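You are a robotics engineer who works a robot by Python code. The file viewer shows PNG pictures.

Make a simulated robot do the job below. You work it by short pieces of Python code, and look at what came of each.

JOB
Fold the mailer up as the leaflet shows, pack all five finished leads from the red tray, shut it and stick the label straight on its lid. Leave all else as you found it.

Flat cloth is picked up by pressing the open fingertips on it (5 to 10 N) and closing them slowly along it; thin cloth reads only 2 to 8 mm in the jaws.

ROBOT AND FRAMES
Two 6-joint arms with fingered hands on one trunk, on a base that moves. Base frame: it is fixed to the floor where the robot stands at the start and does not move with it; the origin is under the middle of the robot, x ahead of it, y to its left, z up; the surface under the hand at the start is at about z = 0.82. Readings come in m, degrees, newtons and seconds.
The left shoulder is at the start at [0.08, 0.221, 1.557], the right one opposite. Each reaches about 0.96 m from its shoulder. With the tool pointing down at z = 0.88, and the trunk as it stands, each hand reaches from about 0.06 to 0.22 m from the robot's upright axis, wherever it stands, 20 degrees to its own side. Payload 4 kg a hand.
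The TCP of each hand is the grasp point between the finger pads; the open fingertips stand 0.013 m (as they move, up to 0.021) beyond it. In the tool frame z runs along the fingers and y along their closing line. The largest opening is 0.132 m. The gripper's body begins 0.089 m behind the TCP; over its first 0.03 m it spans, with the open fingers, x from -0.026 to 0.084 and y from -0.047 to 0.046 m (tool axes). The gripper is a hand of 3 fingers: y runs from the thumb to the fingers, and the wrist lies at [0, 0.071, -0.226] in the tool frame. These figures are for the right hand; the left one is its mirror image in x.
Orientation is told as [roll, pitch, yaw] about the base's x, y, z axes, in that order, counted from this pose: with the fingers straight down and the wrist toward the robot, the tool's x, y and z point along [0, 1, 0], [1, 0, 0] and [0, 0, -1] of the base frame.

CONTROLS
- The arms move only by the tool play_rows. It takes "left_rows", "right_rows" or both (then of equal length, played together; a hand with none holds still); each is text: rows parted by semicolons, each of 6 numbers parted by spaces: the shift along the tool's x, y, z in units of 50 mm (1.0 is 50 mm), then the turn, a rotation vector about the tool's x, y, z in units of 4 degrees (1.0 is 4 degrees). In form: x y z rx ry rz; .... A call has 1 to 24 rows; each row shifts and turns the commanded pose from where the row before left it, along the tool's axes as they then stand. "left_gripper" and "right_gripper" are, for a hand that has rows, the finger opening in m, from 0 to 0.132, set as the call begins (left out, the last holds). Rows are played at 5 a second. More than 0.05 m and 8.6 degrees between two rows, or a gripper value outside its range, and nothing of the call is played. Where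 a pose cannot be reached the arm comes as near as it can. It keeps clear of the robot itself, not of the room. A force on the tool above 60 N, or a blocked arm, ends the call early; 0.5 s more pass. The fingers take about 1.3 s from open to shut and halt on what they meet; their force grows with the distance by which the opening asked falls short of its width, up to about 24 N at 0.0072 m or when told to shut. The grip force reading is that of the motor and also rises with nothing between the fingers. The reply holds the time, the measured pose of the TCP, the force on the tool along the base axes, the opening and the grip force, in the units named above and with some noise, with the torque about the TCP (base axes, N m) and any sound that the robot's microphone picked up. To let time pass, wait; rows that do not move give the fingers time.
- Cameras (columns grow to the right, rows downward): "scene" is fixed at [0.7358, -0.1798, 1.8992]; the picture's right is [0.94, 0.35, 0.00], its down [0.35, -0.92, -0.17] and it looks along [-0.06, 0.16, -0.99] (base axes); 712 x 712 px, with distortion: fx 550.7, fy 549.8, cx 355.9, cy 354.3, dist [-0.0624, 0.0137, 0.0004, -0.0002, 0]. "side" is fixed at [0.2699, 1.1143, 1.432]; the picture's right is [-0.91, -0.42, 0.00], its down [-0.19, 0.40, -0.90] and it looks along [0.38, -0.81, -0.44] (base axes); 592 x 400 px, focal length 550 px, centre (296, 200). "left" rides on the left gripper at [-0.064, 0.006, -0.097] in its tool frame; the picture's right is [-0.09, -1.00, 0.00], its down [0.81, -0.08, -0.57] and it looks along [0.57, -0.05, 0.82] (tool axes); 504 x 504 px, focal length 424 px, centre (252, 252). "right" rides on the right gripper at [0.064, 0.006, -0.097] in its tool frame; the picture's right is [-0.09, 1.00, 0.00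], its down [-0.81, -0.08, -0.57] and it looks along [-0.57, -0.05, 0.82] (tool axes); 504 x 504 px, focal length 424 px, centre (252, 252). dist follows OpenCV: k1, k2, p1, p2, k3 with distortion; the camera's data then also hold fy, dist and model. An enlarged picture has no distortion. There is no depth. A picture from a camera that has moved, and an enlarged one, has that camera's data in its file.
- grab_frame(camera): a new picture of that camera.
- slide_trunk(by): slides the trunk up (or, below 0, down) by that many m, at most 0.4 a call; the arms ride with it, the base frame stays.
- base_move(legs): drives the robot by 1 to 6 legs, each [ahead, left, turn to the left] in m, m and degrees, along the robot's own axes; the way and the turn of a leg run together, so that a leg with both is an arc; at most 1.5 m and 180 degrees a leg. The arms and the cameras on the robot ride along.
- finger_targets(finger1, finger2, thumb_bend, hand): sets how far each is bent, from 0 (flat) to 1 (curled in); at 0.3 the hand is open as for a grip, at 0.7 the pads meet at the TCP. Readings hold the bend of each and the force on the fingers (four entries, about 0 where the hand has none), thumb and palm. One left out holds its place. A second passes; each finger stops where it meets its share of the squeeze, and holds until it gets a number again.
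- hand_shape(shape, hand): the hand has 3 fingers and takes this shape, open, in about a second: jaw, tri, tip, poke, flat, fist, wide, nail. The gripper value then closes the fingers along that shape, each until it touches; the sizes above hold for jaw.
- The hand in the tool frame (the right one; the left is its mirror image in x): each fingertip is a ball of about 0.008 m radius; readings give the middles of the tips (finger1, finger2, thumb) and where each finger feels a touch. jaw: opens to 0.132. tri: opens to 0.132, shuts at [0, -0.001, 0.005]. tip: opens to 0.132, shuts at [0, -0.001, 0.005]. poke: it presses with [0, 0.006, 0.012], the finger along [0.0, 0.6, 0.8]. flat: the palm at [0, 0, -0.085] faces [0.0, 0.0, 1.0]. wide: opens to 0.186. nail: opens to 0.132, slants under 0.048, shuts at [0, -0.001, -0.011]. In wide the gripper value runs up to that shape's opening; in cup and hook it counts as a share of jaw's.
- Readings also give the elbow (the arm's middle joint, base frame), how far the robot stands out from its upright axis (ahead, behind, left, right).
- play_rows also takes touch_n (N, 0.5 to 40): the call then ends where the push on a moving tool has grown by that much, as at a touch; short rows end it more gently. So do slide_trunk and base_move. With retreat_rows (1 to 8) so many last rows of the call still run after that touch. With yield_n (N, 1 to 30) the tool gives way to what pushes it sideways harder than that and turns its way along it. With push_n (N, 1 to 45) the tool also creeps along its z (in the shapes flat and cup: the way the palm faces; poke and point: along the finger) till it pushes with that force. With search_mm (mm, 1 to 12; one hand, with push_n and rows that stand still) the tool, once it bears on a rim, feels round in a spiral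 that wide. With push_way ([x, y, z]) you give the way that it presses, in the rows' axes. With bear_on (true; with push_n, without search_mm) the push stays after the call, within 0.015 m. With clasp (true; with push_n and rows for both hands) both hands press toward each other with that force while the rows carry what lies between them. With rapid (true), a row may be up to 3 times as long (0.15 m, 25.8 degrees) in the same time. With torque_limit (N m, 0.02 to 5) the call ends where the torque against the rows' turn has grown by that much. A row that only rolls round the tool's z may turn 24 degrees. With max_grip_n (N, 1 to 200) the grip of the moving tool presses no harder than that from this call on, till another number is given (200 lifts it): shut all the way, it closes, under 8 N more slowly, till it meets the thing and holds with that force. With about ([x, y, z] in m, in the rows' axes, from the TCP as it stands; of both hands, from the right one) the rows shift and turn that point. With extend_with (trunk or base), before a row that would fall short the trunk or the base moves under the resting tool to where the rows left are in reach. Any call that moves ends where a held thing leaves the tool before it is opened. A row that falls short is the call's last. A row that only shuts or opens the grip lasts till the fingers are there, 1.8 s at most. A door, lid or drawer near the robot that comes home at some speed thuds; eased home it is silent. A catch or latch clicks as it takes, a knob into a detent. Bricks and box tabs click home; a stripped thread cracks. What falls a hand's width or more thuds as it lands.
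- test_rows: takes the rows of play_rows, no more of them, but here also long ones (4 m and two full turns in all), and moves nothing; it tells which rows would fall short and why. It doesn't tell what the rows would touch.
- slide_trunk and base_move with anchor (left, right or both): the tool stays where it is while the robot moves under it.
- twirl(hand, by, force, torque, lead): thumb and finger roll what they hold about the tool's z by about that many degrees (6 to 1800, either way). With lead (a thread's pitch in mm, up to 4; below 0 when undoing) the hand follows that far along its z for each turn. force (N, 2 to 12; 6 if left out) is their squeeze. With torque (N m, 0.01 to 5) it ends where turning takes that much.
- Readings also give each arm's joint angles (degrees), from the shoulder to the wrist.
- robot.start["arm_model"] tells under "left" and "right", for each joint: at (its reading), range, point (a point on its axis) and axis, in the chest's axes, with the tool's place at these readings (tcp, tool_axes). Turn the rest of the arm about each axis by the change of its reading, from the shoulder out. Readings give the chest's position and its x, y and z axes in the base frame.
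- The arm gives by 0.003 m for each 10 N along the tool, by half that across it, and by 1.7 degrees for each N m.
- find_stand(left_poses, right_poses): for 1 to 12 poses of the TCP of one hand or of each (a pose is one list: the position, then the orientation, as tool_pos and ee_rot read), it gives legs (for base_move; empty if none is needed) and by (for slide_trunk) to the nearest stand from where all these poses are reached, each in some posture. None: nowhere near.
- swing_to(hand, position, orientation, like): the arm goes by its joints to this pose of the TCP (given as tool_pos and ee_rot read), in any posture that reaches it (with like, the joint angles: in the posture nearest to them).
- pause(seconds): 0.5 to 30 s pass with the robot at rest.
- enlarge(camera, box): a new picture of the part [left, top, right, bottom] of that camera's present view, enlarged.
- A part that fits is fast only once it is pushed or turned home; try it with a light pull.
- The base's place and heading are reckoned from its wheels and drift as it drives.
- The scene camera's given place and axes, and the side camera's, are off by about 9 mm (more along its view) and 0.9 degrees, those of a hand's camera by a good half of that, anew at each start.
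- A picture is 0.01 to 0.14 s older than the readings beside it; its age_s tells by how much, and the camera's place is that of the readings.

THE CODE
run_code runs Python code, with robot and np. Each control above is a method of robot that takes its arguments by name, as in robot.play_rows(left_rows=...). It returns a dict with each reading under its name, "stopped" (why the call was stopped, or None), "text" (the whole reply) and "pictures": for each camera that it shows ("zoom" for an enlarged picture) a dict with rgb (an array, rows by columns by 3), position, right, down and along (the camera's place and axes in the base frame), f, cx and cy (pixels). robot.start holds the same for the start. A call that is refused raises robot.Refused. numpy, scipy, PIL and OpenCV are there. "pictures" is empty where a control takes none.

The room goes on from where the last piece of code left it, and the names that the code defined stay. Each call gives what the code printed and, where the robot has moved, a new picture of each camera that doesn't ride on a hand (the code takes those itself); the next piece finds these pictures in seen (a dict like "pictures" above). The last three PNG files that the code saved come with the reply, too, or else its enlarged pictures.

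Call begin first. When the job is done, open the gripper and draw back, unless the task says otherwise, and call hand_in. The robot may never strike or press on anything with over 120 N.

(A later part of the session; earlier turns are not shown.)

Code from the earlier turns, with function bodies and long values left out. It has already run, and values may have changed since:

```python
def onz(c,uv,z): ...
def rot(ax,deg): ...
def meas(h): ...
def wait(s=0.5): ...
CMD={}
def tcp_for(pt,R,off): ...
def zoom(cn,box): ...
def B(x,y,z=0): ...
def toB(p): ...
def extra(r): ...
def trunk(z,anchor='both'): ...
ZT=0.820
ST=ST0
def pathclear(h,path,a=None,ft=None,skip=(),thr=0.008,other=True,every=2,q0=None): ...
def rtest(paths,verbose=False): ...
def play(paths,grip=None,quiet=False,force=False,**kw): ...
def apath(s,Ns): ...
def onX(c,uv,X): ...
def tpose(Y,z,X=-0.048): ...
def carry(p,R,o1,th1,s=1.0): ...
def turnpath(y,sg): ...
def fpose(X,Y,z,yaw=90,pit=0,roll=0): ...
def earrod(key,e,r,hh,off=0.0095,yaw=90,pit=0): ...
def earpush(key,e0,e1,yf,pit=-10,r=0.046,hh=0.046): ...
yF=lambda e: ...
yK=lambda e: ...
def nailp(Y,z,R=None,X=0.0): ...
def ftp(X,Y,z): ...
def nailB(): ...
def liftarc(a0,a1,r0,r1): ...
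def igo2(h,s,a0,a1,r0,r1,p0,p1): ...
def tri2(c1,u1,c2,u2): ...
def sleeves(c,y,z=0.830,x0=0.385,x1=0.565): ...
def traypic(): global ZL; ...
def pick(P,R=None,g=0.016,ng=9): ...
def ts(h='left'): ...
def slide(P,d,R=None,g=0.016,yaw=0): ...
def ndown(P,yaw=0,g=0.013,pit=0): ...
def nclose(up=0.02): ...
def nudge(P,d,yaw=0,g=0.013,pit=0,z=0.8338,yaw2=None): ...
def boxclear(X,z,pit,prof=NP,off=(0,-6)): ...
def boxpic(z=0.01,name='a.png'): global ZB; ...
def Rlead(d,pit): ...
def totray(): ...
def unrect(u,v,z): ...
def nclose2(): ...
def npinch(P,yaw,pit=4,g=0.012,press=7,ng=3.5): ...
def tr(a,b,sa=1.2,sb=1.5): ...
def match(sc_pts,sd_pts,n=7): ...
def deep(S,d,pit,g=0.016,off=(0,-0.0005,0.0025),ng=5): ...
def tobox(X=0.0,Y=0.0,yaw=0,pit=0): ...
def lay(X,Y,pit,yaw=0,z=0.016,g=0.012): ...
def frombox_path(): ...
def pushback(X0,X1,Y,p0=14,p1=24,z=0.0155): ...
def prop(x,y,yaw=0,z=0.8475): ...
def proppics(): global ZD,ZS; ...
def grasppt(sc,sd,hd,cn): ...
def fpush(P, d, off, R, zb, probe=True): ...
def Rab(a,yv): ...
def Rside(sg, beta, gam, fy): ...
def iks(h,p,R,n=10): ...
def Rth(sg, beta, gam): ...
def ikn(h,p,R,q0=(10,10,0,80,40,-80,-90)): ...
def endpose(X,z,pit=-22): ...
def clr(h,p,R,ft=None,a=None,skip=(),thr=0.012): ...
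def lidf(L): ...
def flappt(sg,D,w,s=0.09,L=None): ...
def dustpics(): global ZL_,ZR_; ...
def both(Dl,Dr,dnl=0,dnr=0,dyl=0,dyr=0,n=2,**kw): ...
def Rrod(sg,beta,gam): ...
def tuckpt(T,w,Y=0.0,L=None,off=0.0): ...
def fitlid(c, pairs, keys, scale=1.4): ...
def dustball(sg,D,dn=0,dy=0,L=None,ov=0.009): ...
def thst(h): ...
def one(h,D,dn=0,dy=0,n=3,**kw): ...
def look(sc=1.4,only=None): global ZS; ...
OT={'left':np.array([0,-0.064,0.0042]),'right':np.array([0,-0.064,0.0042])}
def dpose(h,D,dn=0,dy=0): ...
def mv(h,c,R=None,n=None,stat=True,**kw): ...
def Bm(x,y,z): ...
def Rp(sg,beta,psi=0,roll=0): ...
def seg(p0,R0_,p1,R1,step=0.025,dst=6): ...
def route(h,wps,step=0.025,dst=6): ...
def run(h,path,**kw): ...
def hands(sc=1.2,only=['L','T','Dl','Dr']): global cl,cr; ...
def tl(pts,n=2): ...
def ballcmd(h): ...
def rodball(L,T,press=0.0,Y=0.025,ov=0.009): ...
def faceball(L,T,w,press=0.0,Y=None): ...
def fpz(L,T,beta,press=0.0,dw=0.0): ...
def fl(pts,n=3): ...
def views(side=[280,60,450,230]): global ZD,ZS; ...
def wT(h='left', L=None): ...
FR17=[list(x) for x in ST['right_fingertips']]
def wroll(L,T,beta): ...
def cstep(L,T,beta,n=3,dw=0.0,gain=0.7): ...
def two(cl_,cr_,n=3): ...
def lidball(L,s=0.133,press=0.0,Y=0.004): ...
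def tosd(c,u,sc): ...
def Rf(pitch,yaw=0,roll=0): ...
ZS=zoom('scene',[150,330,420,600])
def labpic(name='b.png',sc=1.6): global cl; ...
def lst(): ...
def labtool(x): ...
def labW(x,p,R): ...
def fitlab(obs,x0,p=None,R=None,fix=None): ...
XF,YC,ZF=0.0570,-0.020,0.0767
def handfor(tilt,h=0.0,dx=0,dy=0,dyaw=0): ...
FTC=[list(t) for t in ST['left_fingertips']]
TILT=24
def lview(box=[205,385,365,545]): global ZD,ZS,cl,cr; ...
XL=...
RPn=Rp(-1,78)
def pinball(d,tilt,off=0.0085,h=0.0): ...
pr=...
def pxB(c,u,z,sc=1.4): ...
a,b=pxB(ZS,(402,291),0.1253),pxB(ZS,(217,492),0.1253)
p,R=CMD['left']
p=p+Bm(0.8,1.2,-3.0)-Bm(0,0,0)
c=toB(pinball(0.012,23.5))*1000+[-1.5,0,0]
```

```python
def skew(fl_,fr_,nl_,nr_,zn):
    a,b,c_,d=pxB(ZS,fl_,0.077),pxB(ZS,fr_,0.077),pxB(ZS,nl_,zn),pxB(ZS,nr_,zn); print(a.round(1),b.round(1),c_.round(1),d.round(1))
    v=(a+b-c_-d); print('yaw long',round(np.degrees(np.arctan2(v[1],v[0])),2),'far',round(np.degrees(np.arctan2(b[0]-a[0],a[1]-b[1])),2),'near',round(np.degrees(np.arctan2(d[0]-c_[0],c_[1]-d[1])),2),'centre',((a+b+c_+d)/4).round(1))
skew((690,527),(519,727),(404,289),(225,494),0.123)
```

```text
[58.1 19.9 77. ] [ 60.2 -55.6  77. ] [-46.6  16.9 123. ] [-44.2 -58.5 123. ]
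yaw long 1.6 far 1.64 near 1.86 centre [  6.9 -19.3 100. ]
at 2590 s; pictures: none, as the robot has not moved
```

```python
p,R=CMD['left']; Q=rot([0,0,1],-1.5); pr_,Rr=CMD['right']; d=Bm(0,-2.5,0)-Bm(0,0,0)
r=play({'left':[(p,rot([0,0,1],-0.75)@R),(p,Q@R)],'right':[(pr_+d/2,Rr),(pr_+d,Rr)]},quiet=True); print(extra(r)); wait(0.5)
thst('right'); lst(); lview([205,385,365,545])
```

```text
r th [47.8, -17.7, 89.3] F [1.1 1.2 2.9] ff [0.1, 0.1] 2.3 n [-2.9, -0.6, -7.8] tool [-4.1, -1.1, 6.5]
[ 0.4685 -0.0864  0.9366] F [-2.01, 0.18, 0.07] ff [3.5, 1.8, 0.0, 0.0, 5.8, 0.0] [[-0.0121, 0.0061, 0.0052], [0.0114, 0.0075, 0.004], [0.0001, -0.0065, 0.0025]]
at 2592 s; pictures: scene, side, a.png, c.png, b.png
```

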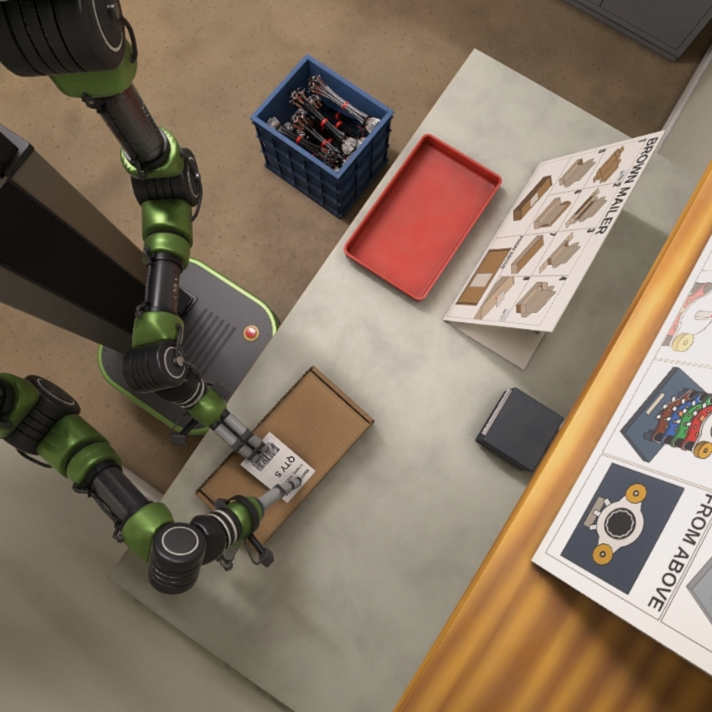

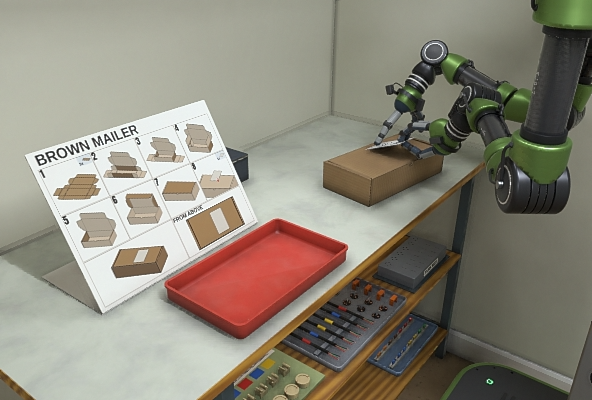

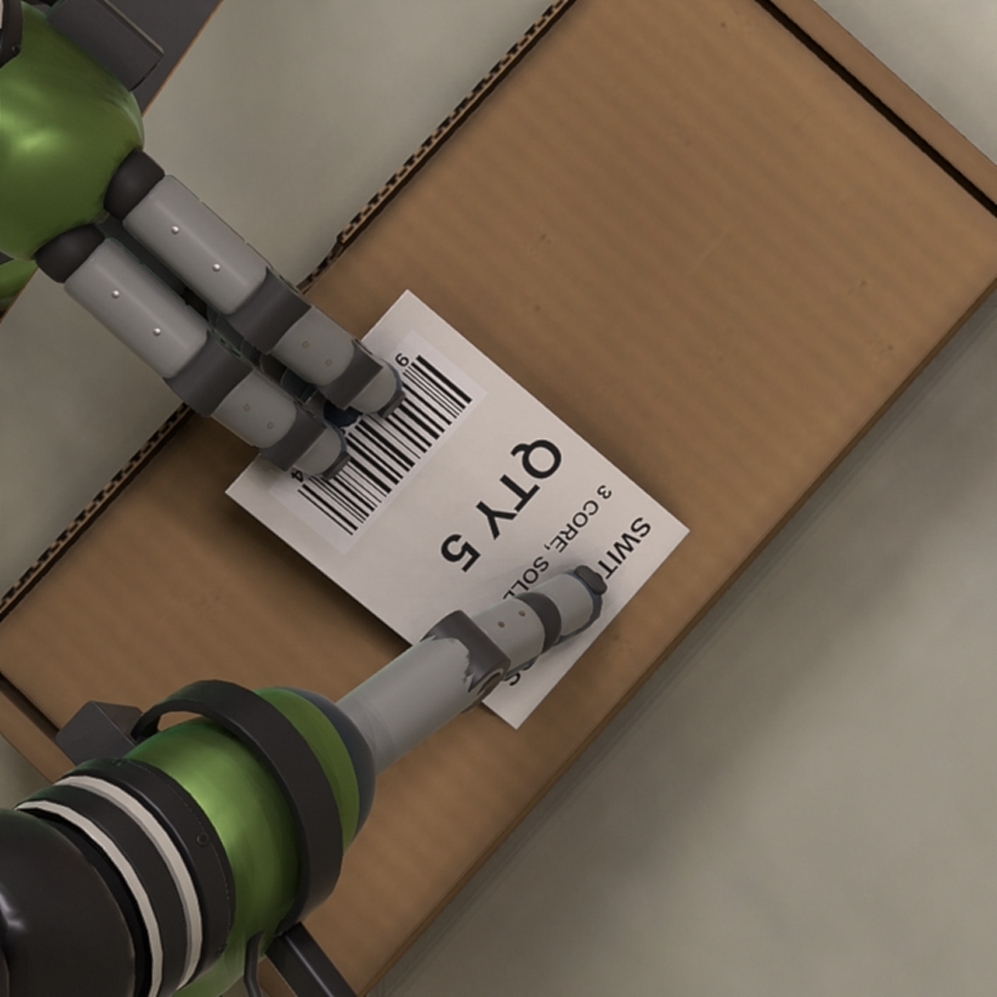

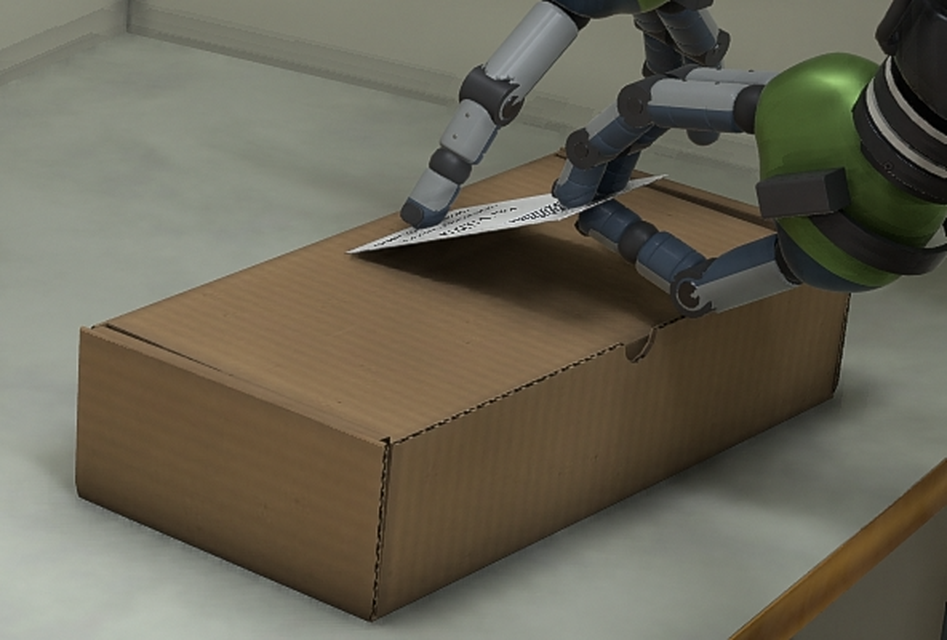

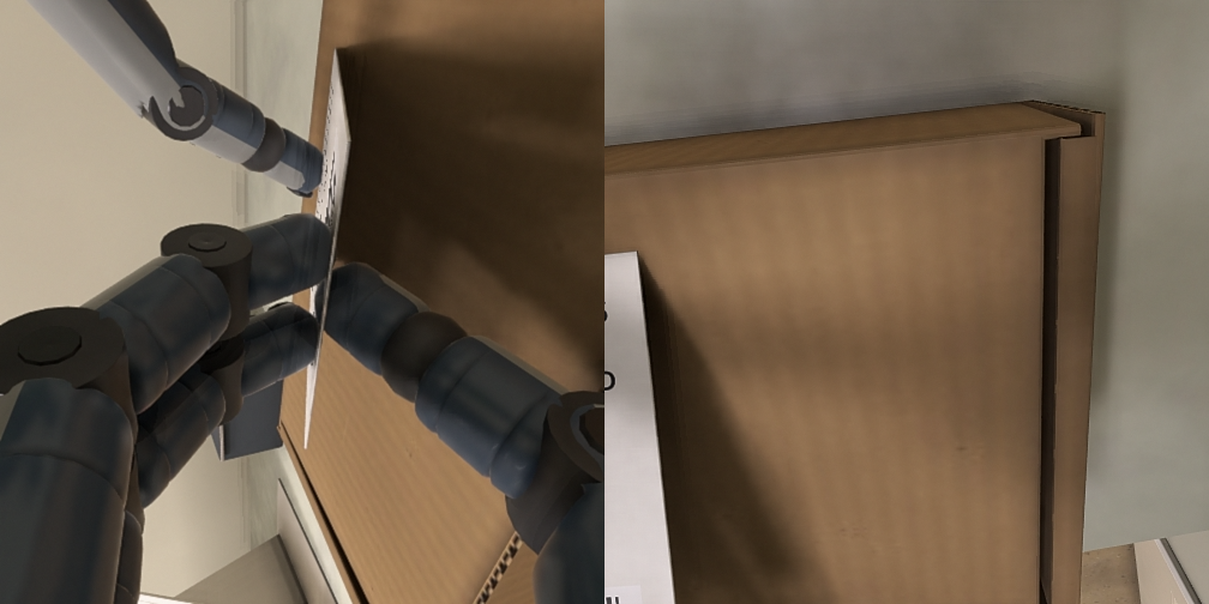

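```python
skew((690,531),(516,729),(408,289),(225,492),0.1215)
p,R=CMD['left']; p=p+Bm(-0.8,1.2,0.5)-Bm(0,0,0); R=rot([0,0,1],-0.5)@R
r=play({'left':[(p,R)]*2},quiet=True); wait(0.5); lst()
ZSa=zoom('scene',[205,385,365,545])
p=p+[0,0,0.002]
r=play({'left':[(p,R)]*4},grip={'left':0.009},quiet=True); print(extra(r)); wait(0.5); lst(); thst('right')
lview([205,385,365,545])
```

```text
[58.9 19.1 77. ] [ 60.  -56.6  77. ] [-46.   17.6 121.5] [-44.8 -58.3 121.5]
yaw long 0.87 far 0.84 near 0.92 centre [  7.  -19.6  99.3]
[ 0.47   -0.0857  0.9392] F [-0.71, -0.37, -0.04] ff [3.6, 1.7, 0.0, 0.0, 5.7, 0.0] [[-0.0121, 0.0061, 0.0052], [0.0114, 0.0075, 0.004], [0.0, -0.0073, 0.0032]]

[ 0.4688 -0.085   0.9394] F [-0.21, -0.23, -0.2] ff [0.1, 0.0, 0.1, 0.0, 0.3, 0.1] [[-0.0118, 0.0108, 0.0055], [0.0119, 0.0105, 0.0041], [-0.0008, -0.0118, 0.0041]]
r th [48.2, -20.5, 88.4] F [-0.7  0.8  1.8] ff [0.0, 0.1] 1.7 n [-1.2, -0.5, -7.6] tool [-3.7, -0.4, 6.5]
at 2595 s; pictures: scene, side, a.png, c.png, b.png
```

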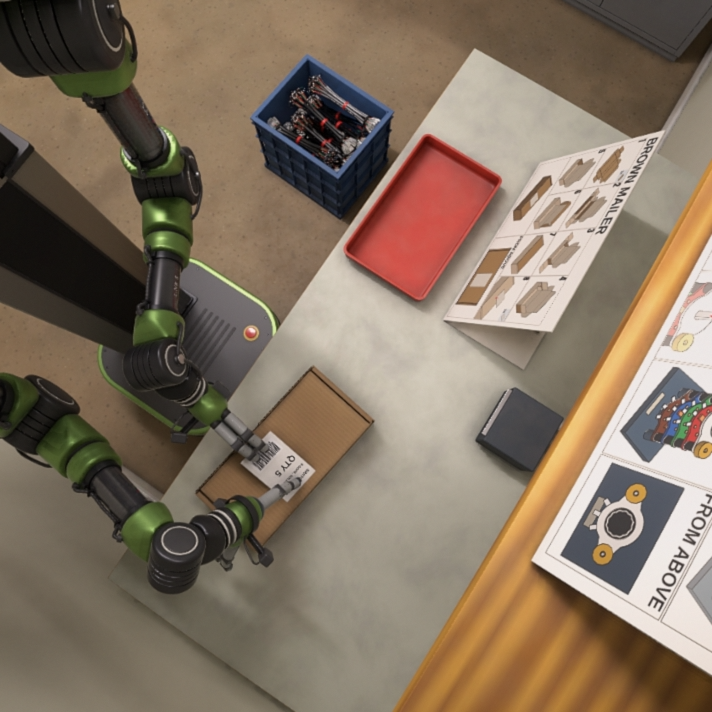

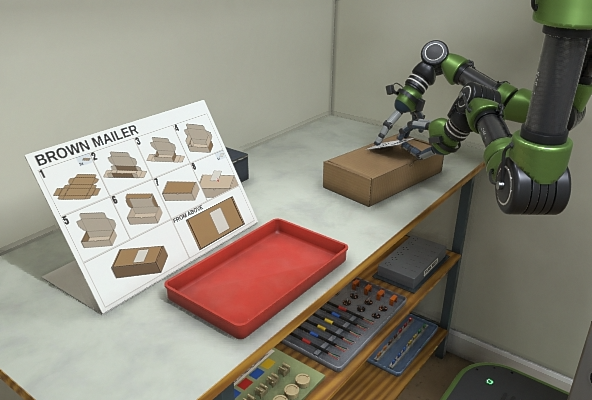

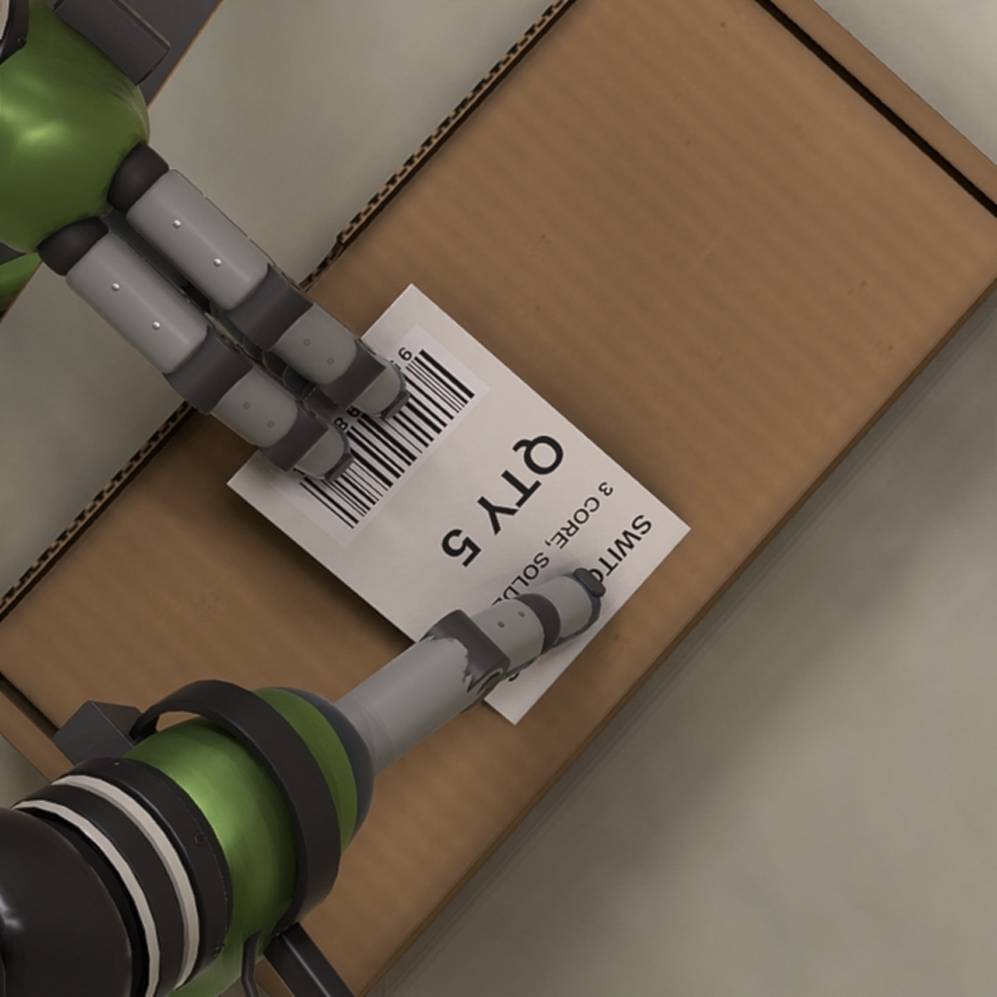

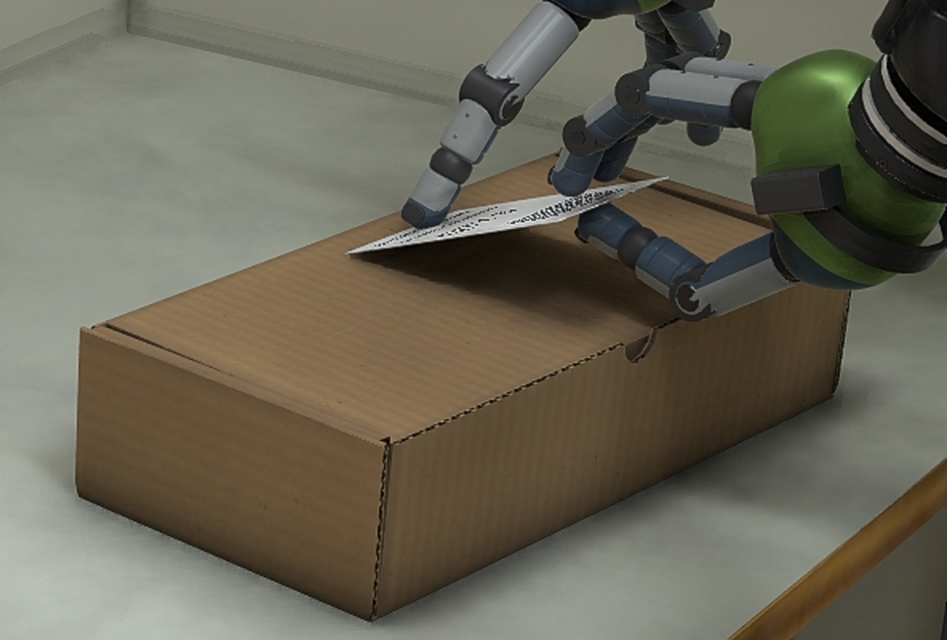

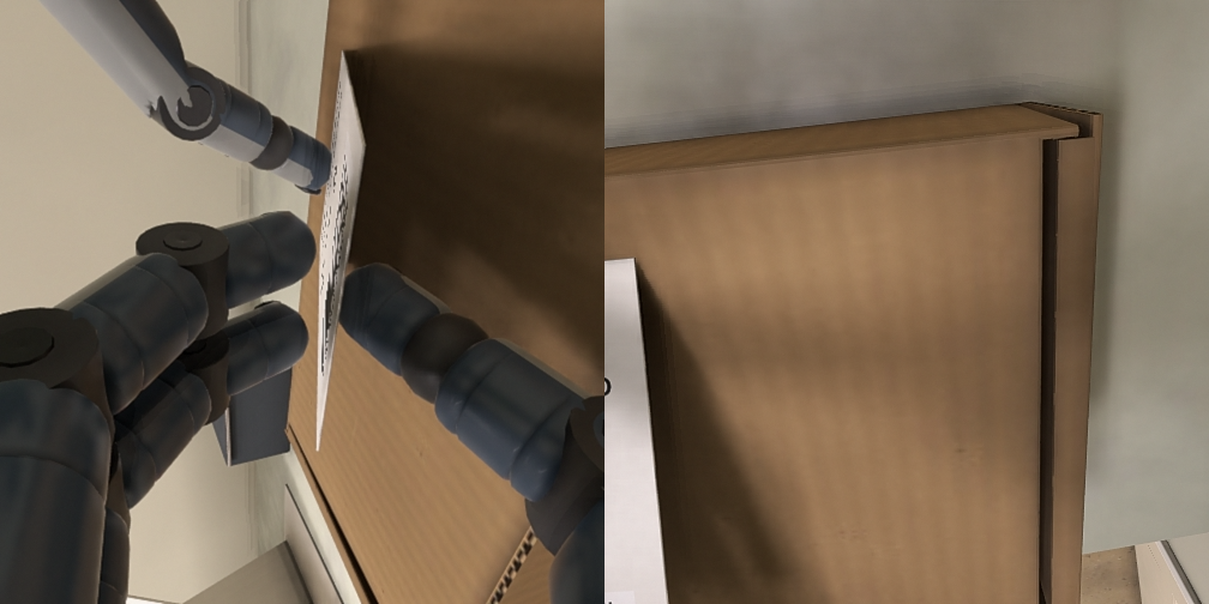

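```python
skew((691,529),(514,724),(412,283),(227,483),0.119)
ex=Bm(1000,0,0)-Bm(0,0,0)
def back(dl,dzr,n=3):
    p,R=CMD['left']; q,Rr=CMD['right']
    r=play({'left':[(p-ex*dl*(i+1)/n,R) for i in range(n)],'right':[(q-np.array([0,0,dzr*(i+1)/n]),Rr) for i in range(n)]},quiet=True); print(extra(r)); wait(0.5); print(ST['left_finger forces'],ST.get('left_touch')); thst('right')
back(0.007,0.0007)
back(0.007,0.0005)
ZSa=zoom('scene',[205,385,365,545])
back(0.008,0.001)
back(0.012,0.001)
lview([205,385,365,545])
```

```text
[58.7 19.7 77. ] [ 58.6 -56.   77. ] [-46.6  19.4 119. ] [-46.4 -56.5 119. ]
yaw long 0.24 far -0.09 near 0.17 centre [  6.1 -18.4  98. ]

[0.0, 0.0, 0.1, 0.1, 0.1, 0.1] None
r th [49.5, -19.1, 89.0] F [-0.5 -0.6  0.6] ff [0.0, 0.0] 0.9 n [-2.8, 0.3, -7.0] tool [-3.8, -2.1, 6.4]

[0.0, 0.0, 0.1, 0.0, 0.2, 0.0] None
r th [48.1, -19.9, 89.1] F [ 0.5 -0.7  0.1] ff [0.0, 0.1] 1.0 n [-2.3, 0.0, -8.9] tool [-4.1, -0.4, 7.0]

[0.1, 0.1, 0.0, 0.1, 0.0, 0.0] None
r th [48.4, -19.5, 87.2] F [ 0.1  0.1 -0.1] ff [0.0, 0.0] 0.0 

[0.1, 0.0, 0.0, 0.0, 0.0, 0.1] None
r th [48.3, -19.3, 87.0] F [0.1 0.1 0.2] ff [0.0, 0.1] 0.0
at 2602 s; pictures: scene, side, a.png, c.png, b.png
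```

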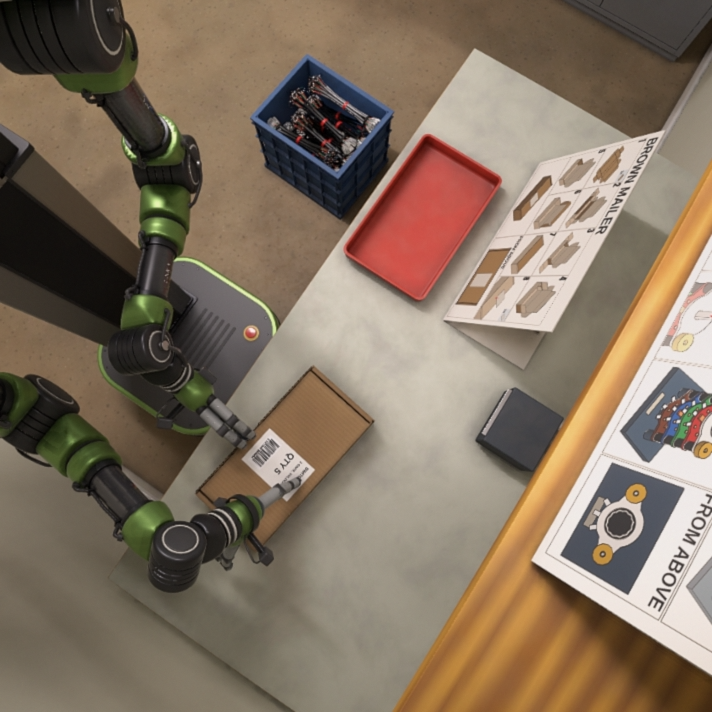

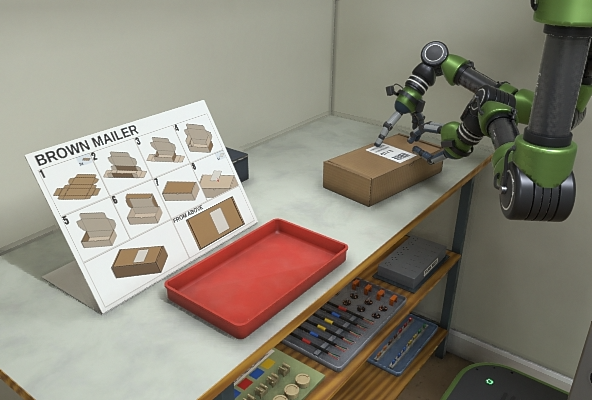

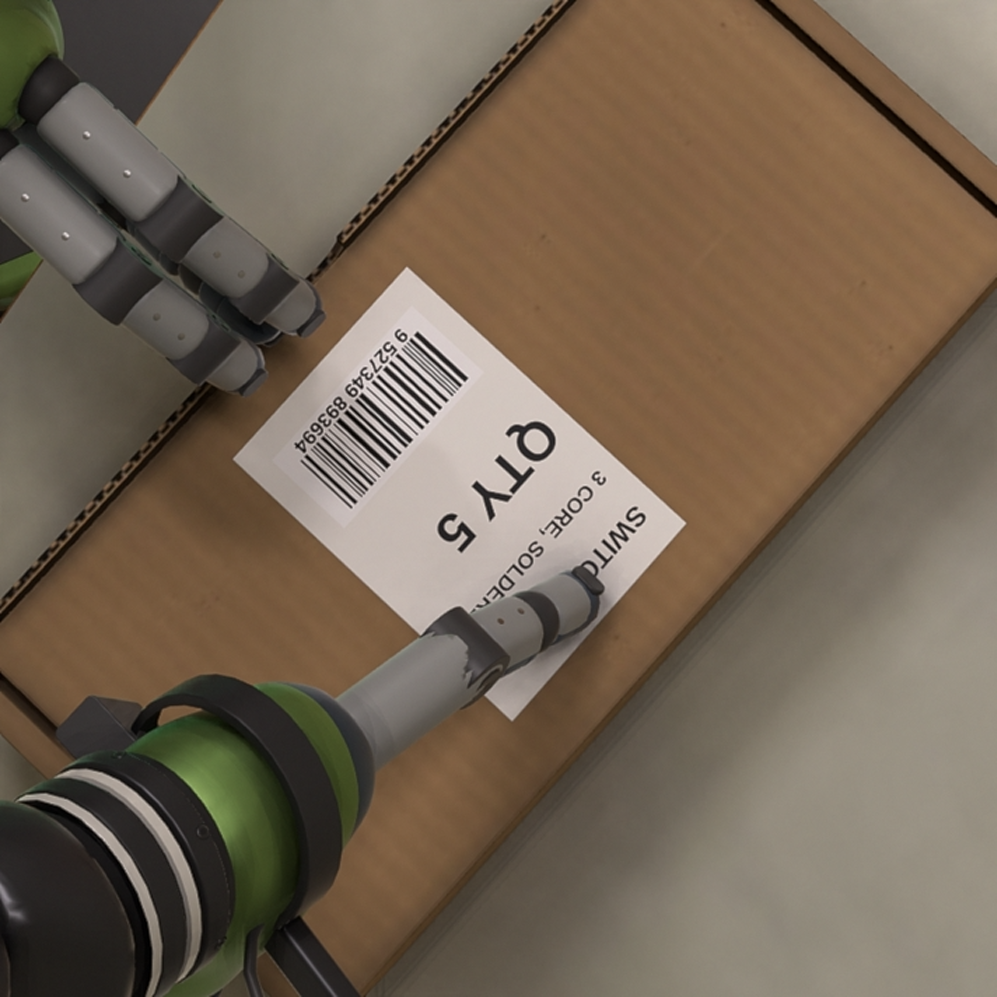

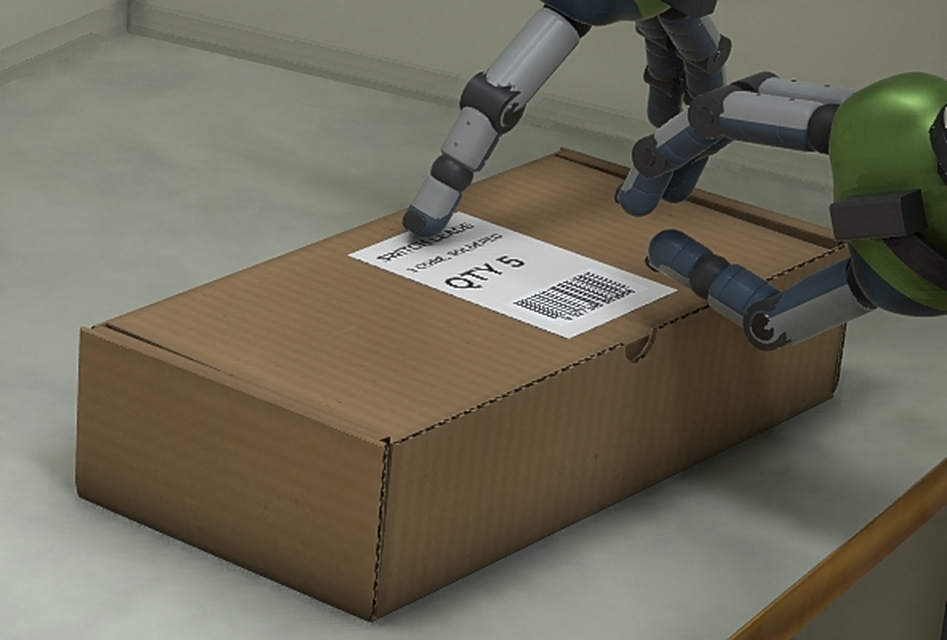

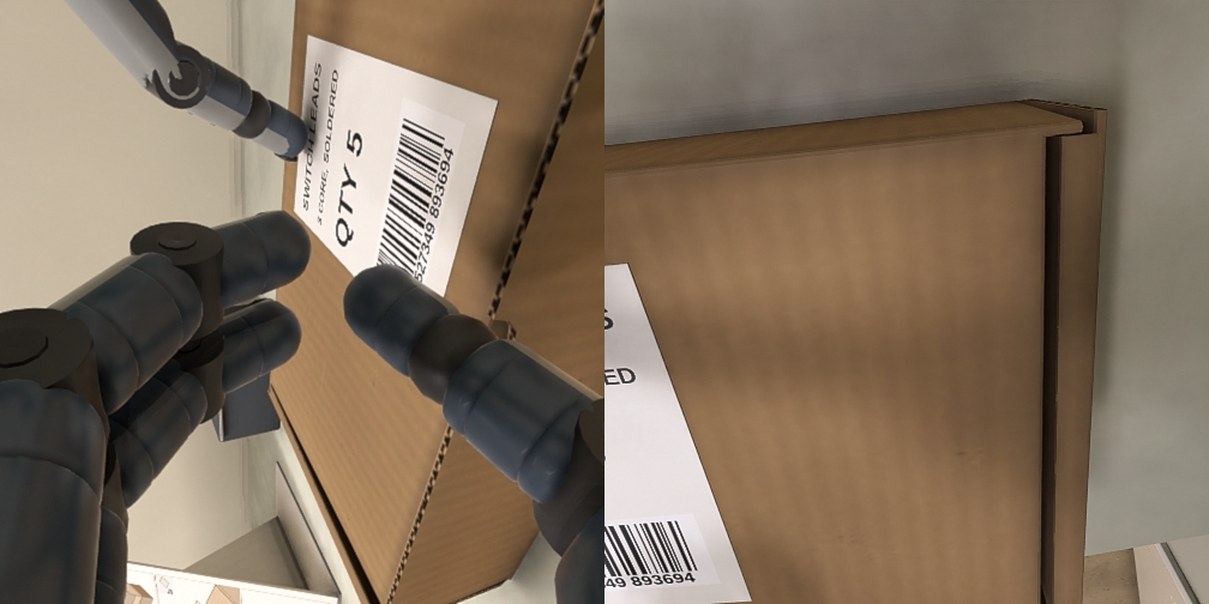

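```python
skew((686,522),(512,720),(407,267),(233,459),0.072)
p,R=CMD['left']
pl=route('left',[(p+np.array([-0.005,0.01,0.06]),None),(np.array([0.50,0.16,1.03]),Rf(25))],step=0.02)
res=pathclear('left',pl,ft=FTC,thr=0.012,every=1)
if not res: run('left',pl)
def lidz(X): return 76.7+(X-57)*(76.7-71.8)/111
def press(X,Y,F=8.0,hold=1.5):
    z0=lidz(X)+8.3
    c=toB(ballcmd('right'))*1000
    if np.hypot(c[0]-X,c[1]-Y)>3:
        mv('right',Bm(c[0],c[1],max(c[2],lidz(c[0])+17)),n=2,stat=False); mv('right',Bm(X,Y,z0+9),stat=False)
    z=z0+1
    for i in range(8):
        mv('right',Bm(X,Y,z),n=1 if i else 2,stat=False); f=ST['right_finger forces'][4]
        if f>=F: break
        z-=min(3.0,max(1.0,(F-f)/1.4))
    wait(hold); print((X,Y),round(z,1),end=' '); thst('right')
    mv('right',Bm(X,Y,z0+9),n=3,stat=False)
press(47,-20)
press(0,-19)
lview([205,385,365,545])
```

```text
[56.2 20.2 77. ] [ 57.4 -55.6  77. ] [-57.2  18.2  72. ] [-56.1 -57.6  72. ]
yaw long 1.01 far 0.86 near 0.8 centre [  0.1 -18.7  74.5]
path left err 0 qmin [-57. -16.   0. 117. -21. -98.  11.] qmax [-13.  -9.   0. 136.  -6. -86.  44.] {}
(47, -20) 75.1 r th [46.7, -17.3, 81.5] F [-0.4 -0.5  8. ] ff [0.0, 0.1] 7.7 n [0.8, 0.3, -7.7] tool [-1.6, -0.6, 6.3]
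(0, -19) 72.9 r th [-0.6, -15.6, 81.0] F [ 0.5 -0.  10.2] ff [0.0, 0.0] 9.1 n [1.3, -0.1, -6.9] tool [-0.4, -0.3, 5.8]
at 2628 s; pictures: scene, side, a.png, c.png, b.png
```

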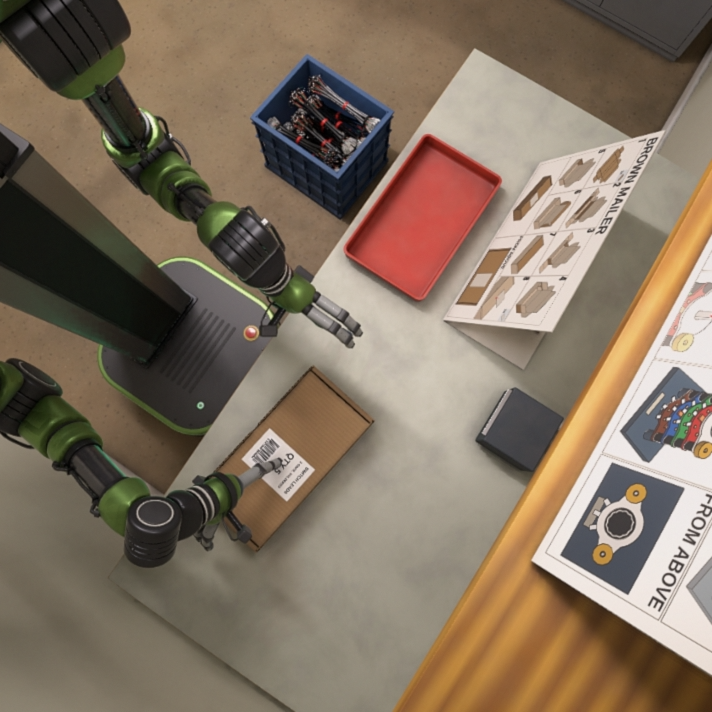

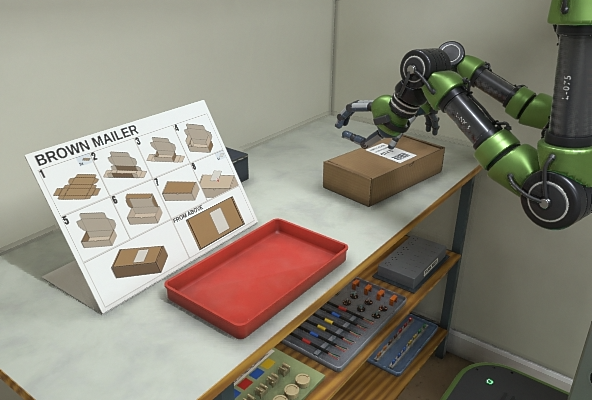

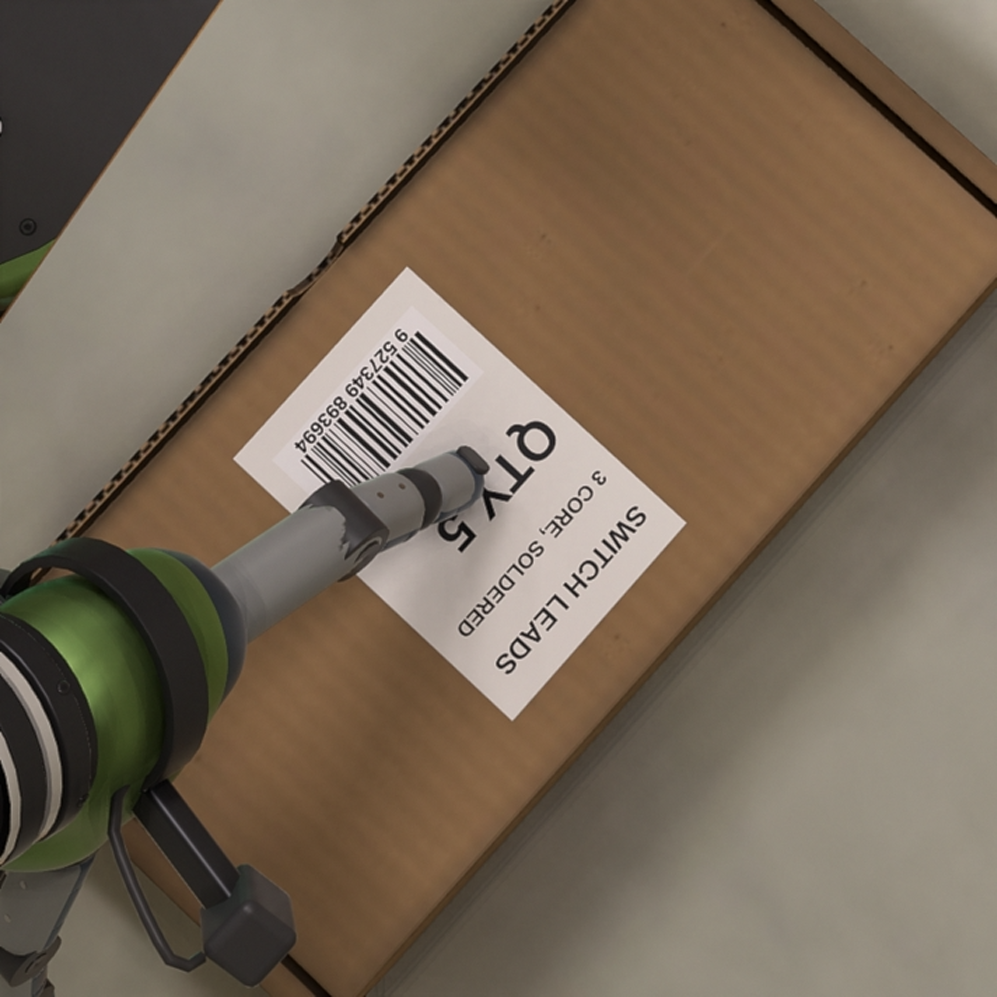

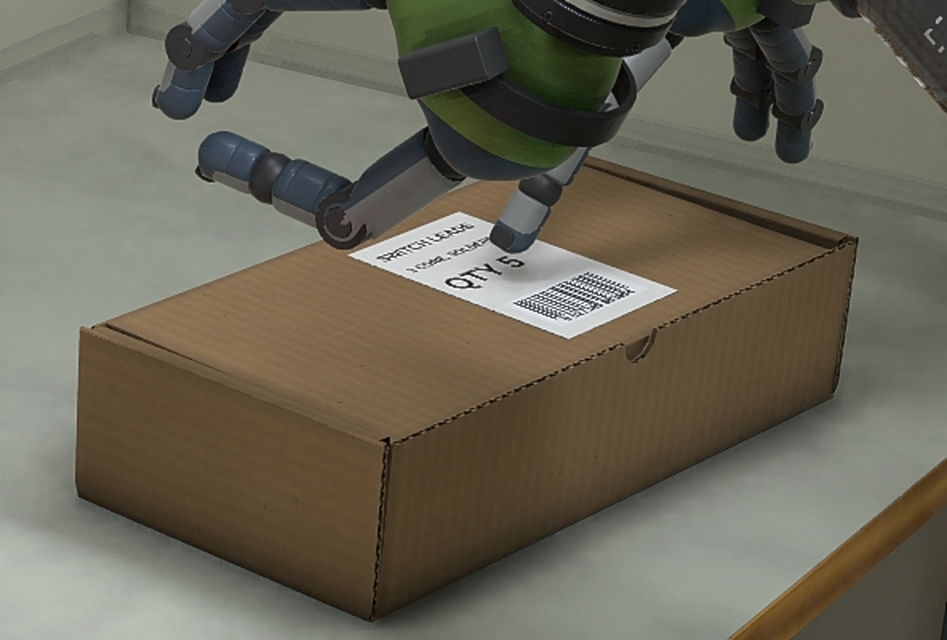

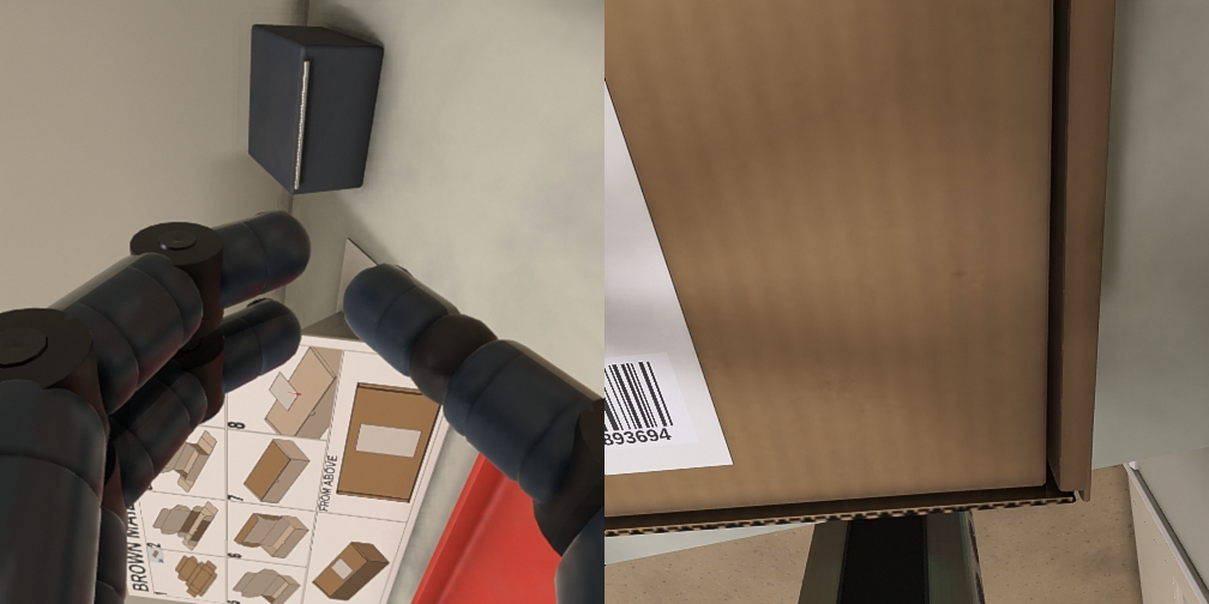

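```python
mv('right',Bm(0,-19,105),stat=False)
trunk(1.52)
for X_,Y_ in ((-45,-20),(-45,6),(-45,-47),(0,-47),(45,-47),(45,6),(0,6)): press(X_,Y_,F=7.5,hold=1.0)
lview([205,385,365,545])
```

```text
chest [0.001, -0.0033, 1.5189]
(-45, -20) 69.9 r th [-44.6, -17.9, 78.6] F [-0.4 -0.7  7.9] ff [0.0, 0.1] 8.1 n [0.3, -0.3, -5.8] tool [-0.8, -1.2, 4.7]
(-45, 6) 69.9 r th [-43.7, 9.2, 79.5] F [-0.1 -0.5  7.7] ff [0.0, 0.0] 7.8 n [1.4, -0.4, -7.1] tool [-0.8, -0.5, 6.3]
(-45, -47) 70.5 r th [-44.6, -45.9, 78.0] F [1.  1.7 7.5] ff [0.0, 0.0] 8.0 n [0.9, -0.4, -6.8] tool [-1.0, -0.6, 6.2]
(0, -47) 71.7 r th [1.2, -45.5, 81.1] F [-0.5 -0.5  9.6] ff [0.1, 0.1] 9.1 n [1.1, 1.1, -7.1] tool [-0.9, -1.4, 6.3]
(45, -47) 73.0 r th [46.9, -46.5, 81.3] F [-0.5 -0.7  7.2] ff [0.0, 0.0] 7.7 n [1.1, 1.0, -6.7] tool [-1.0, -0.9, 6.5]
(45, 6) 74.0 r th [46.2, 5.7, 81.4] F [-0.4 -2.1  7.9] ff [0.1, 0.1] 7.6 n [0.7, 0.5, -7.6] tool [-0.7, -1.3, 6.3]
(0, 6) 71.8 r th [1.3, 7.4, 80.1] F [-0.9 -2.2  7.4] ff [0.0, 0.1] 7.6 n [1.3, 0.4, -6.5] tool [-0.7, -1.8, 6.1]
at 2718 s; pictures: scene, side, a.png, c.png, b.png
```

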